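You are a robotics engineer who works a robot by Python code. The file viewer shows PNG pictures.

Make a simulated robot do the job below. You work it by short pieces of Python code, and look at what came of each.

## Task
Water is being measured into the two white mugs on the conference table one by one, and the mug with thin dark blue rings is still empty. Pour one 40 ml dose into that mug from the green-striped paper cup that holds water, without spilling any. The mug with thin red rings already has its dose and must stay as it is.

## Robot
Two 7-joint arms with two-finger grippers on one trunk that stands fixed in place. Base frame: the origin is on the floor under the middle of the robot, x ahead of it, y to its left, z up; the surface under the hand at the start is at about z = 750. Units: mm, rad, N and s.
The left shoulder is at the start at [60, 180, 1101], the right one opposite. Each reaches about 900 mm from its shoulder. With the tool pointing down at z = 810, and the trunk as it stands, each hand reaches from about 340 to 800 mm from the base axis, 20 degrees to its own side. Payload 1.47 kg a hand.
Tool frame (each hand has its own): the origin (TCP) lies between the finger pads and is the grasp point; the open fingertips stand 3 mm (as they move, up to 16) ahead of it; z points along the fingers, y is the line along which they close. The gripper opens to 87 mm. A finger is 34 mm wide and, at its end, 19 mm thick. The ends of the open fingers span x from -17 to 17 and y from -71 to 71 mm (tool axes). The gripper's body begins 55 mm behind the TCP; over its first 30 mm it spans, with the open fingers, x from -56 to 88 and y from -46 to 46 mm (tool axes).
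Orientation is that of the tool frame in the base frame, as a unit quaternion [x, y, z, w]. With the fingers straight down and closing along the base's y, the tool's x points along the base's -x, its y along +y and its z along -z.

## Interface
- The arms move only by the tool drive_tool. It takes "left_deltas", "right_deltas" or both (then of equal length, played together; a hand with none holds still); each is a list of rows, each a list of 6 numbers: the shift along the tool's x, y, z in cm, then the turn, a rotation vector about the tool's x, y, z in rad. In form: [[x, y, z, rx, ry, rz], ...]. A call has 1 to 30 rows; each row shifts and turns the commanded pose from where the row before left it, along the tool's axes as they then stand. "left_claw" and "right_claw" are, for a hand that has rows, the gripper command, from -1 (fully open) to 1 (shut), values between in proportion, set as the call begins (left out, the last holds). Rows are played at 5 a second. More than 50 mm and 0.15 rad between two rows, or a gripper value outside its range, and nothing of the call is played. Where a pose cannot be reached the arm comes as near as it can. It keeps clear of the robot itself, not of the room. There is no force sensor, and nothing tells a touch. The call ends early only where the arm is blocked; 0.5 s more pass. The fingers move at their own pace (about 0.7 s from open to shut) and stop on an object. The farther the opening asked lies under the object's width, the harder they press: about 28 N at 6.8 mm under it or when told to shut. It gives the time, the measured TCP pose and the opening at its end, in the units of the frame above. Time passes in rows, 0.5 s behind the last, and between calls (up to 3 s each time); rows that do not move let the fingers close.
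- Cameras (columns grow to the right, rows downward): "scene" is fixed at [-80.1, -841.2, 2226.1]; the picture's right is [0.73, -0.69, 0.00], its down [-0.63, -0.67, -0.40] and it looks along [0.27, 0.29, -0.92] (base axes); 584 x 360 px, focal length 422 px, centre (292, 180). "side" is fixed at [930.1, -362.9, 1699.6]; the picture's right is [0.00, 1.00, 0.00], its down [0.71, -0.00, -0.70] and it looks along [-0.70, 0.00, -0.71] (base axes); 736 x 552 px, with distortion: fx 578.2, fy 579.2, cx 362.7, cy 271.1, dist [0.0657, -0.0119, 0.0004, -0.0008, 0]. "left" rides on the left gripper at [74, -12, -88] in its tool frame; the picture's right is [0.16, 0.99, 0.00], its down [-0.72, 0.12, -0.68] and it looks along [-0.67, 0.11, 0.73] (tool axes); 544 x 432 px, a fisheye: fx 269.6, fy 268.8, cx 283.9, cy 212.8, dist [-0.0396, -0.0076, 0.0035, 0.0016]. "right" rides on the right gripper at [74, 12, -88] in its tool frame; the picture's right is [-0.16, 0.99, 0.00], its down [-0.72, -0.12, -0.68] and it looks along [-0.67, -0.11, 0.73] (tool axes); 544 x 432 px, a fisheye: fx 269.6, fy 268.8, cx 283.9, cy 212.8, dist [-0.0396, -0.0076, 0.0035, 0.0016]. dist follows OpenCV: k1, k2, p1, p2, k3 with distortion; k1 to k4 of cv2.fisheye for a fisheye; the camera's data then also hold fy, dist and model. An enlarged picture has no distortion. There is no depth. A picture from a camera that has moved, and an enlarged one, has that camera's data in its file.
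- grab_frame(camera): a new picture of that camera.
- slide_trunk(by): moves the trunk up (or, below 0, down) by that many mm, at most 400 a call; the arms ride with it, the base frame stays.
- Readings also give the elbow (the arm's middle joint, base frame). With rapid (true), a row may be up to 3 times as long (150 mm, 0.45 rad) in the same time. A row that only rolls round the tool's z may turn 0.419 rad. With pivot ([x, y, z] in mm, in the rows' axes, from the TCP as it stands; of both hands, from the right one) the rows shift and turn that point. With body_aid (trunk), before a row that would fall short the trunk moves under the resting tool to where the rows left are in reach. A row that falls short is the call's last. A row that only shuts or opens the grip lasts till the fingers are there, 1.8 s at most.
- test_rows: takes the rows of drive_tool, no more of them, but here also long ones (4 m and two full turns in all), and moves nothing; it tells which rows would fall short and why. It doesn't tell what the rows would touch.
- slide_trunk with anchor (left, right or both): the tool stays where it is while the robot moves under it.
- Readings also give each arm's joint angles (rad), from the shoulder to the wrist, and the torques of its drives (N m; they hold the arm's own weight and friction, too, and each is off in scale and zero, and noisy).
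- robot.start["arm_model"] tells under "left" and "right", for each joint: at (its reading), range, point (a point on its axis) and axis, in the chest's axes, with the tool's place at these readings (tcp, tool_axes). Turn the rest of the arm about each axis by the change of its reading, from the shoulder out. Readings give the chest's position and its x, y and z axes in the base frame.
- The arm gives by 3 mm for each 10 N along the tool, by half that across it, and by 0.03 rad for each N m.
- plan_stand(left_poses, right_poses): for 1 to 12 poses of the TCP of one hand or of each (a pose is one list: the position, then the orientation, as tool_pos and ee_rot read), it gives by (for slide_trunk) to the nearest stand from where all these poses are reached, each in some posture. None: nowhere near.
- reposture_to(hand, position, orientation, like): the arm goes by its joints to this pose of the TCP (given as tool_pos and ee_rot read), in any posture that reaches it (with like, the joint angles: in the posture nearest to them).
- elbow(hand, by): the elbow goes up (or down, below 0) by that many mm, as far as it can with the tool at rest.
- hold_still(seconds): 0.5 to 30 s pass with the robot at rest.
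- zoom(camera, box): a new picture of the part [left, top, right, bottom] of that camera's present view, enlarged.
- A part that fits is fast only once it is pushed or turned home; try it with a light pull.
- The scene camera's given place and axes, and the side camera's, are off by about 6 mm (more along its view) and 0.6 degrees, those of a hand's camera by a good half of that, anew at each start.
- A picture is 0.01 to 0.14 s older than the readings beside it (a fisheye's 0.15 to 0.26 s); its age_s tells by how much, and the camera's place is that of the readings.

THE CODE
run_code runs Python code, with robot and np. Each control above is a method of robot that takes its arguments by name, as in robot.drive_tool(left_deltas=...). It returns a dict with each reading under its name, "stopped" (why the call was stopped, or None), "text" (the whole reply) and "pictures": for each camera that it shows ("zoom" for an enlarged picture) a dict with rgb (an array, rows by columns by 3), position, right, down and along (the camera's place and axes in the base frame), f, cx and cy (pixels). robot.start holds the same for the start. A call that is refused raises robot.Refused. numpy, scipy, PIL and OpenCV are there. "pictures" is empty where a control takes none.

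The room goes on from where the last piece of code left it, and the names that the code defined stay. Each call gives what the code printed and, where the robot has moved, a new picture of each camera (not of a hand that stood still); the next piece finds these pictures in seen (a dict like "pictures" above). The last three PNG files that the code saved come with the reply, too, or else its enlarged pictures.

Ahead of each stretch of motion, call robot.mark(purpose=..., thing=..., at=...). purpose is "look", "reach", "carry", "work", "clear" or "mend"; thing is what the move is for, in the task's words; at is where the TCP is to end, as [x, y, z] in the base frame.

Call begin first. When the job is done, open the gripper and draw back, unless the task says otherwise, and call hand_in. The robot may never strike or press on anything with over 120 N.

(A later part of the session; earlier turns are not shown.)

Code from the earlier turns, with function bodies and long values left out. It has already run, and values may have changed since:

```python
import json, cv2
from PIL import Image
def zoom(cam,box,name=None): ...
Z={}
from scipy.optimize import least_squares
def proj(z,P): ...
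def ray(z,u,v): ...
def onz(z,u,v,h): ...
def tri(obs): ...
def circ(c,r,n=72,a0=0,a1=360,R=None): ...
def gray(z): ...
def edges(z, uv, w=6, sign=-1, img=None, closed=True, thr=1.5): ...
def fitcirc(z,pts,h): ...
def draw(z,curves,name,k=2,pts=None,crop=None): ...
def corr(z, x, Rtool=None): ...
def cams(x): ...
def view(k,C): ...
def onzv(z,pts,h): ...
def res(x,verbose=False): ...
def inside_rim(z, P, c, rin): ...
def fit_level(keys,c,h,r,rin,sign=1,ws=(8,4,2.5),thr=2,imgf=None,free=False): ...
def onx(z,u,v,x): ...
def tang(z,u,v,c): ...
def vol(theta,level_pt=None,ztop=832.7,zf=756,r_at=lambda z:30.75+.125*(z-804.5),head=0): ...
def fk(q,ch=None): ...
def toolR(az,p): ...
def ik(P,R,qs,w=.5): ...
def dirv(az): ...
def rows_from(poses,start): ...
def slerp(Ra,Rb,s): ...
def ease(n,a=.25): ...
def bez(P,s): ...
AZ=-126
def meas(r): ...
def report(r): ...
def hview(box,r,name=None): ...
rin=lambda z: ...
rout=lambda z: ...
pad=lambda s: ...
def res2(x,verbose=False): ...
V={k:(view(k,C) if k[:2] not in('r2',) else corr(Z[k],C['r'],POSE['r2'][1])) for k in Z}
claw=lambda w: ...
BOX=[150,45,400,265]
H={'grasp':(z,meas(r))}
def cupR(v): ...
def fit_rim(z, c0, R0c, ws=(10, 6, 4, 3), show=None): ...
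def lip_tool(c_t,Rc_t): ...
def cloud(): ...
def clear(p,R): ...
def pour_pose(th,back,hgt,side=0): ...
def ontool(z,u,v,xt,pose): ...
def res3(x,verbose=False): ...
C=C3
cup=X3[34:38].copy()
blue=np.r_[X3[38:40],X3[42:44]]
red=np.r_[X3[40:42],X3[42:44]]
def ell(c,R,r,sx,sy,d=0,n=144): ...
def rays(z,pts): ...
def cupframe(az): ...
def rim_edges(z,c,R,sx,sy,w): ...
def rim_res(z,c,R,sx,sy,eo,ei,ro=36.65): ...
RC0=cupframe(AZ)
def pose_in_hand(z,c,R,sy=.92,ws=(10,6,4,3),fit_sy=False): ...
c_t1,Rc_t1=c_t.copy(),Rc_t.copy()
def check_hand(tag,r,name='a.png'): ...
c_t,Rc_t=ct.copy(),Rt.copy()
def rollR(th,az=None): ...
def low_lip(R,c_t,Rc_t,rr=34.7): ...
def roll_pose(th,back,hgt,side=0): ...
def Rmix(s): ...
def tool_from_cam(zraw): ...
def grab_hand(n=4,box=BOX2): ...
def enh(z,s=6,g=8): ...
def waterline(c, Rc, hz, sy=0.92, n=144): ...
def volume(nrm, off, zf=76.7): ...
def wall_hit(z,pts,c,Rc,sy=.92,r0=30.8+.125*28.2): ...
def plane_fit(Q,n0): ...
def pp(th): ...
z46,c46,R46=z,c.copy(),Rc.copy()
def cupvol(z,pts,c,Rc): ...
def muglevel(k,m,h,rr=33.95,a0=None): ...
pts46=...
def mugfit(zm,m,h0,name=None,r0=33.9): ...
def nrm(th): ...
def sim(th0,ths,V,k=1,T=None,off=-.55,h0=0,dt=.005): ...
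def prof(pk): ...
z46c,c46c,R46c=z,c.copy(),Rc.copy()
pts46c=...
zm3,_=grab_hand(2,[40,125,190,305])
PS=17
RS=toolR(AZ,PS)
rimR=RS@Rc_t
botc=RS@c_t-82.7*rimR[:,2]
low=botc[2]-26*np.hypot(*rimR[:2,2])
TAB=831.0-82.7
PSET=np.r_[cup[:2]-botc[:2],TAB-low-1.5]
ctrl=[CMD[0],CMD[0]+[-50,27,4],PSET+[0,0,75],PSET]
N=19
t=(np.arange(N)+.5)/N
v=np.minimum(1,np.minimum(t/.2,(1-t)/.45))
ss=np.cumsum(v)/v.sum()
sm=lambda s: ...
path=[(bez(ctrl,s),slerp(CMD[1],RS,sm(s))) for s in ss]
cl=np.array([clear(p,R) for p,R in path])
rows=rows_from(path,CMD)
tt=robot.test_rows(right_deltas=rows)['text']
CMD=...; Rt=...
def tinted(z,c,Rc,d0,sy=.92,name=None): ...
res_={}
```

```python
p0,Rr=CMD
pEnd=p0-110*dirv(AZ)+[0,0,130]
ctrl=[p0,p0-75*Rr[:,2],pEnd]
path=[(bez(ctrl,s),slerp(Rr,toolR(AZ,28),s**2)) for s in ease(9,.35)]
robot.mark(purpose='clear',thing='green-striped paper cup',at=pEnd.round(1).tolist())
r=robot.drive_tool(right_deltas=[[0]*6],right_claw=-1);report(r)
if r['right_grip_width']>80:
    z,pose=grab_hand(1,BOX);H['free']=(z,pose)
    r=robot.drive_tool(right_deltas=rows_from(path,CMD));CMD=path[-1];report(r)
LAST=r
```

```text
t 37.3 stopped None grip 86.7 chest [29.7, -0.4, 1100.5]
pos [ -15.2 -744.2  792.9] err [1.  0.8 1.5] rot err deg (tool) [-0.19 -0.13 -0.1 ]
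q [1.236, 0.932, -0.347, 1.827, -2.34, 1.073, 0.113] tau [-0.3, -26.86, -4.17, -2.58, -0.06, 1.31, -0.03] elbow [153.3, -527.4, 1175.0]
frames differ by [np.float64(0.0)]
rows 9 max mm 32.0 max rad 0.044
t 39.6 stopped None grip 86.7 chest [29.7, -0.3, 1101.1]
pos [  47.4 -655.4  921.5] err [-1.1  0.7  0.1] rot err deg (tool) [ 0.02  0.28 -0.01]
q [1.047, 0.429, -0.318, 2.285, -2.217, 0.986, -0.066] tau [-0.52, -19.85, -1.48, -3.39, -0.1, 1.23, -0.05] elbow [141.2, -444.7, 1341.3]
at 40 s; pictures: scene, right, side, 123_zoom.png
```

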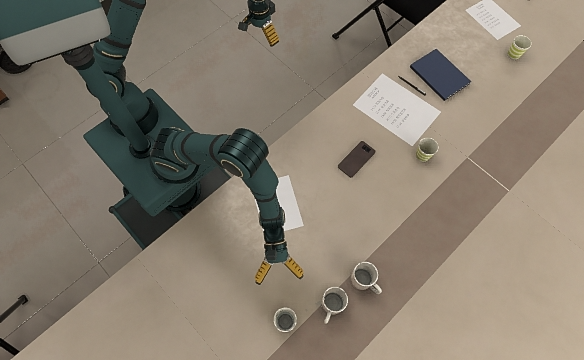

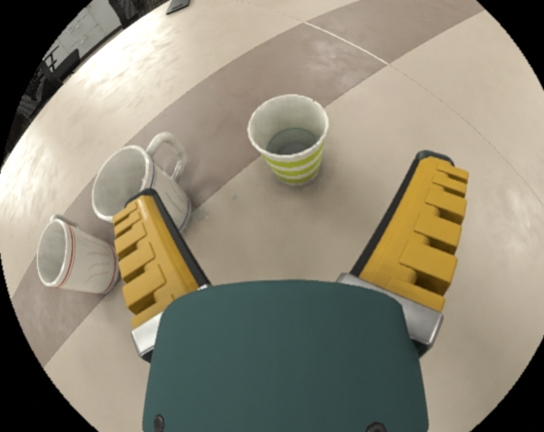

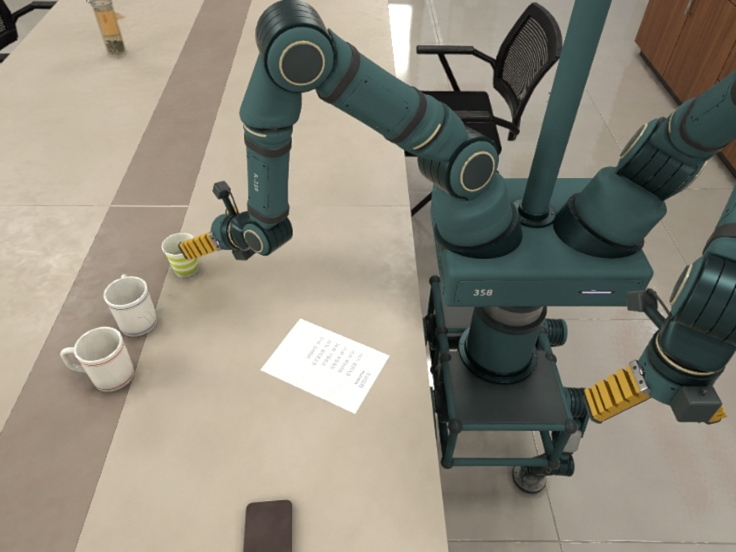

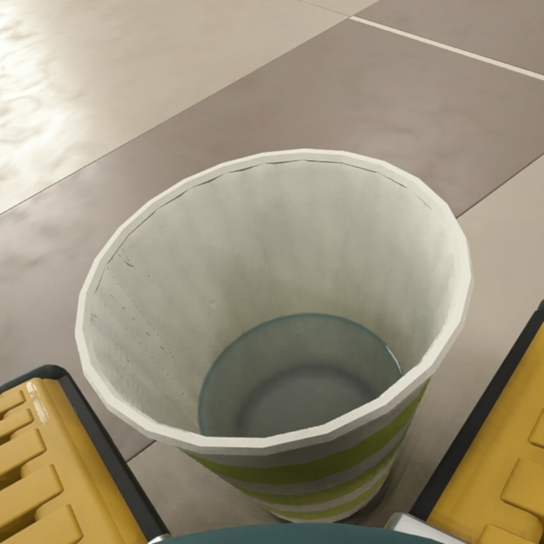

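```python
z,pose=H['free']
c,Rc,e=pose_in_hand(z,[-16,-747,831],RC0,sy=1.0,ws=(14,10,6,4,3));print(c.round(1),np.degrees(np.arccos(Rc[2,2])).round(2),e);v1=tinted(z,c,Rc,44,1.0)
z,pose=H['grasp']
c,Rc,e=pose_in_hand(z,[-15,-747.5,830.5],RC0,sy=1.0,ws=(14,10,6,4,3));print(c.round(1),np.degrees(np.arccos(Rc[2,2])).round(2),e);v0=tinted(z,c,Rc,28,1.0)
print('left the cup',v0-v1)
Z['cf']=zoom('scene',[260,303,310,337]);V['cf']=corr(Z['cf'],C['c'])
zc=V['cf'];eo,ei=rim_edges(zc,np.r_[cup[:2],830.2],RC0,1,1,8)
print('rim',least_squares(lambda x:rim_res(zc,np.r_[x[:2],830.2],RC0,x[2],x[3],eo,ei,36.9),[cup[0],cup[1],1,1],loss='soft_l1',f_scale=.15).x.round(3))
for k,m,box in(('cfb',blue,[306,283,366,326]),('cfr',red,[338,257,398,297])):
    Z[k]=zoom('scene',box);V[k]=corr(Z[k],C['c']);e,ok=edges(V[k],proj(V[k],circ(m[:3],40,90)),w=4,thr=4)
    print(k,fitcirc(V[k],e[ok],m[2])[0].round(1),m[:2].round(1));muglevel(k,m,767,33.75)
zoom('scene',[260,245,400,350],'a.png');zoom('side',[40,215,240,405],'b.png');zoom('scene',[295,290,335,316],'c.png');
```

```text
[ -17.4 -747.8  830. ] 0.72 0.12128141125625212
depth 45.4 sd 0.06 48 V 70.2
[ -14.9 -747.6  830.4] 0.15 0.12377004304922982
depth 28.14 sd 0.11 48 V 118.1
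left the cup 47.95307531434659
rim [ -16.799 -747.628    1.001    0.993]
cfb [ 140.2 -813.7   40. ] [ 140.3 -813.7]
cfb level 19.63 rms 0.06 64
cfr [ 270.5 -825.7   40.1] [ 270.5 -825.7]
cfr level 18.33 rms 0.09 63
at 40 s; pictures: a.png, b.png, c.png
```

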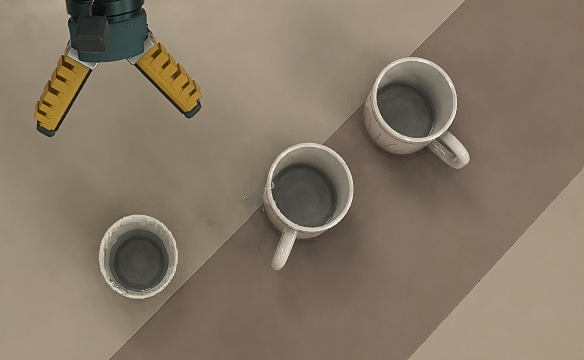

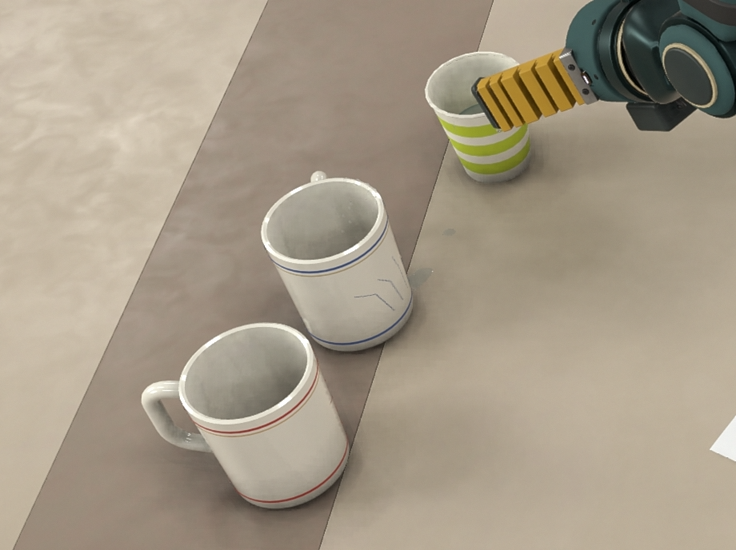

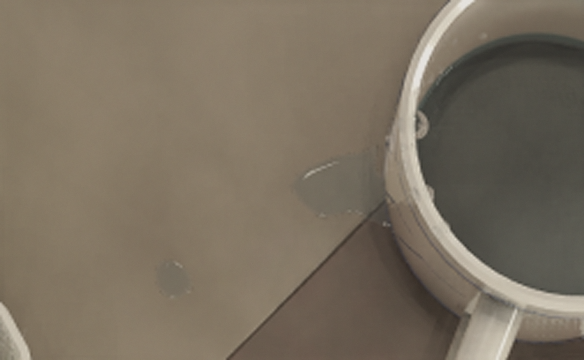

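Request:
hand_in()

```text
Handed in.
```

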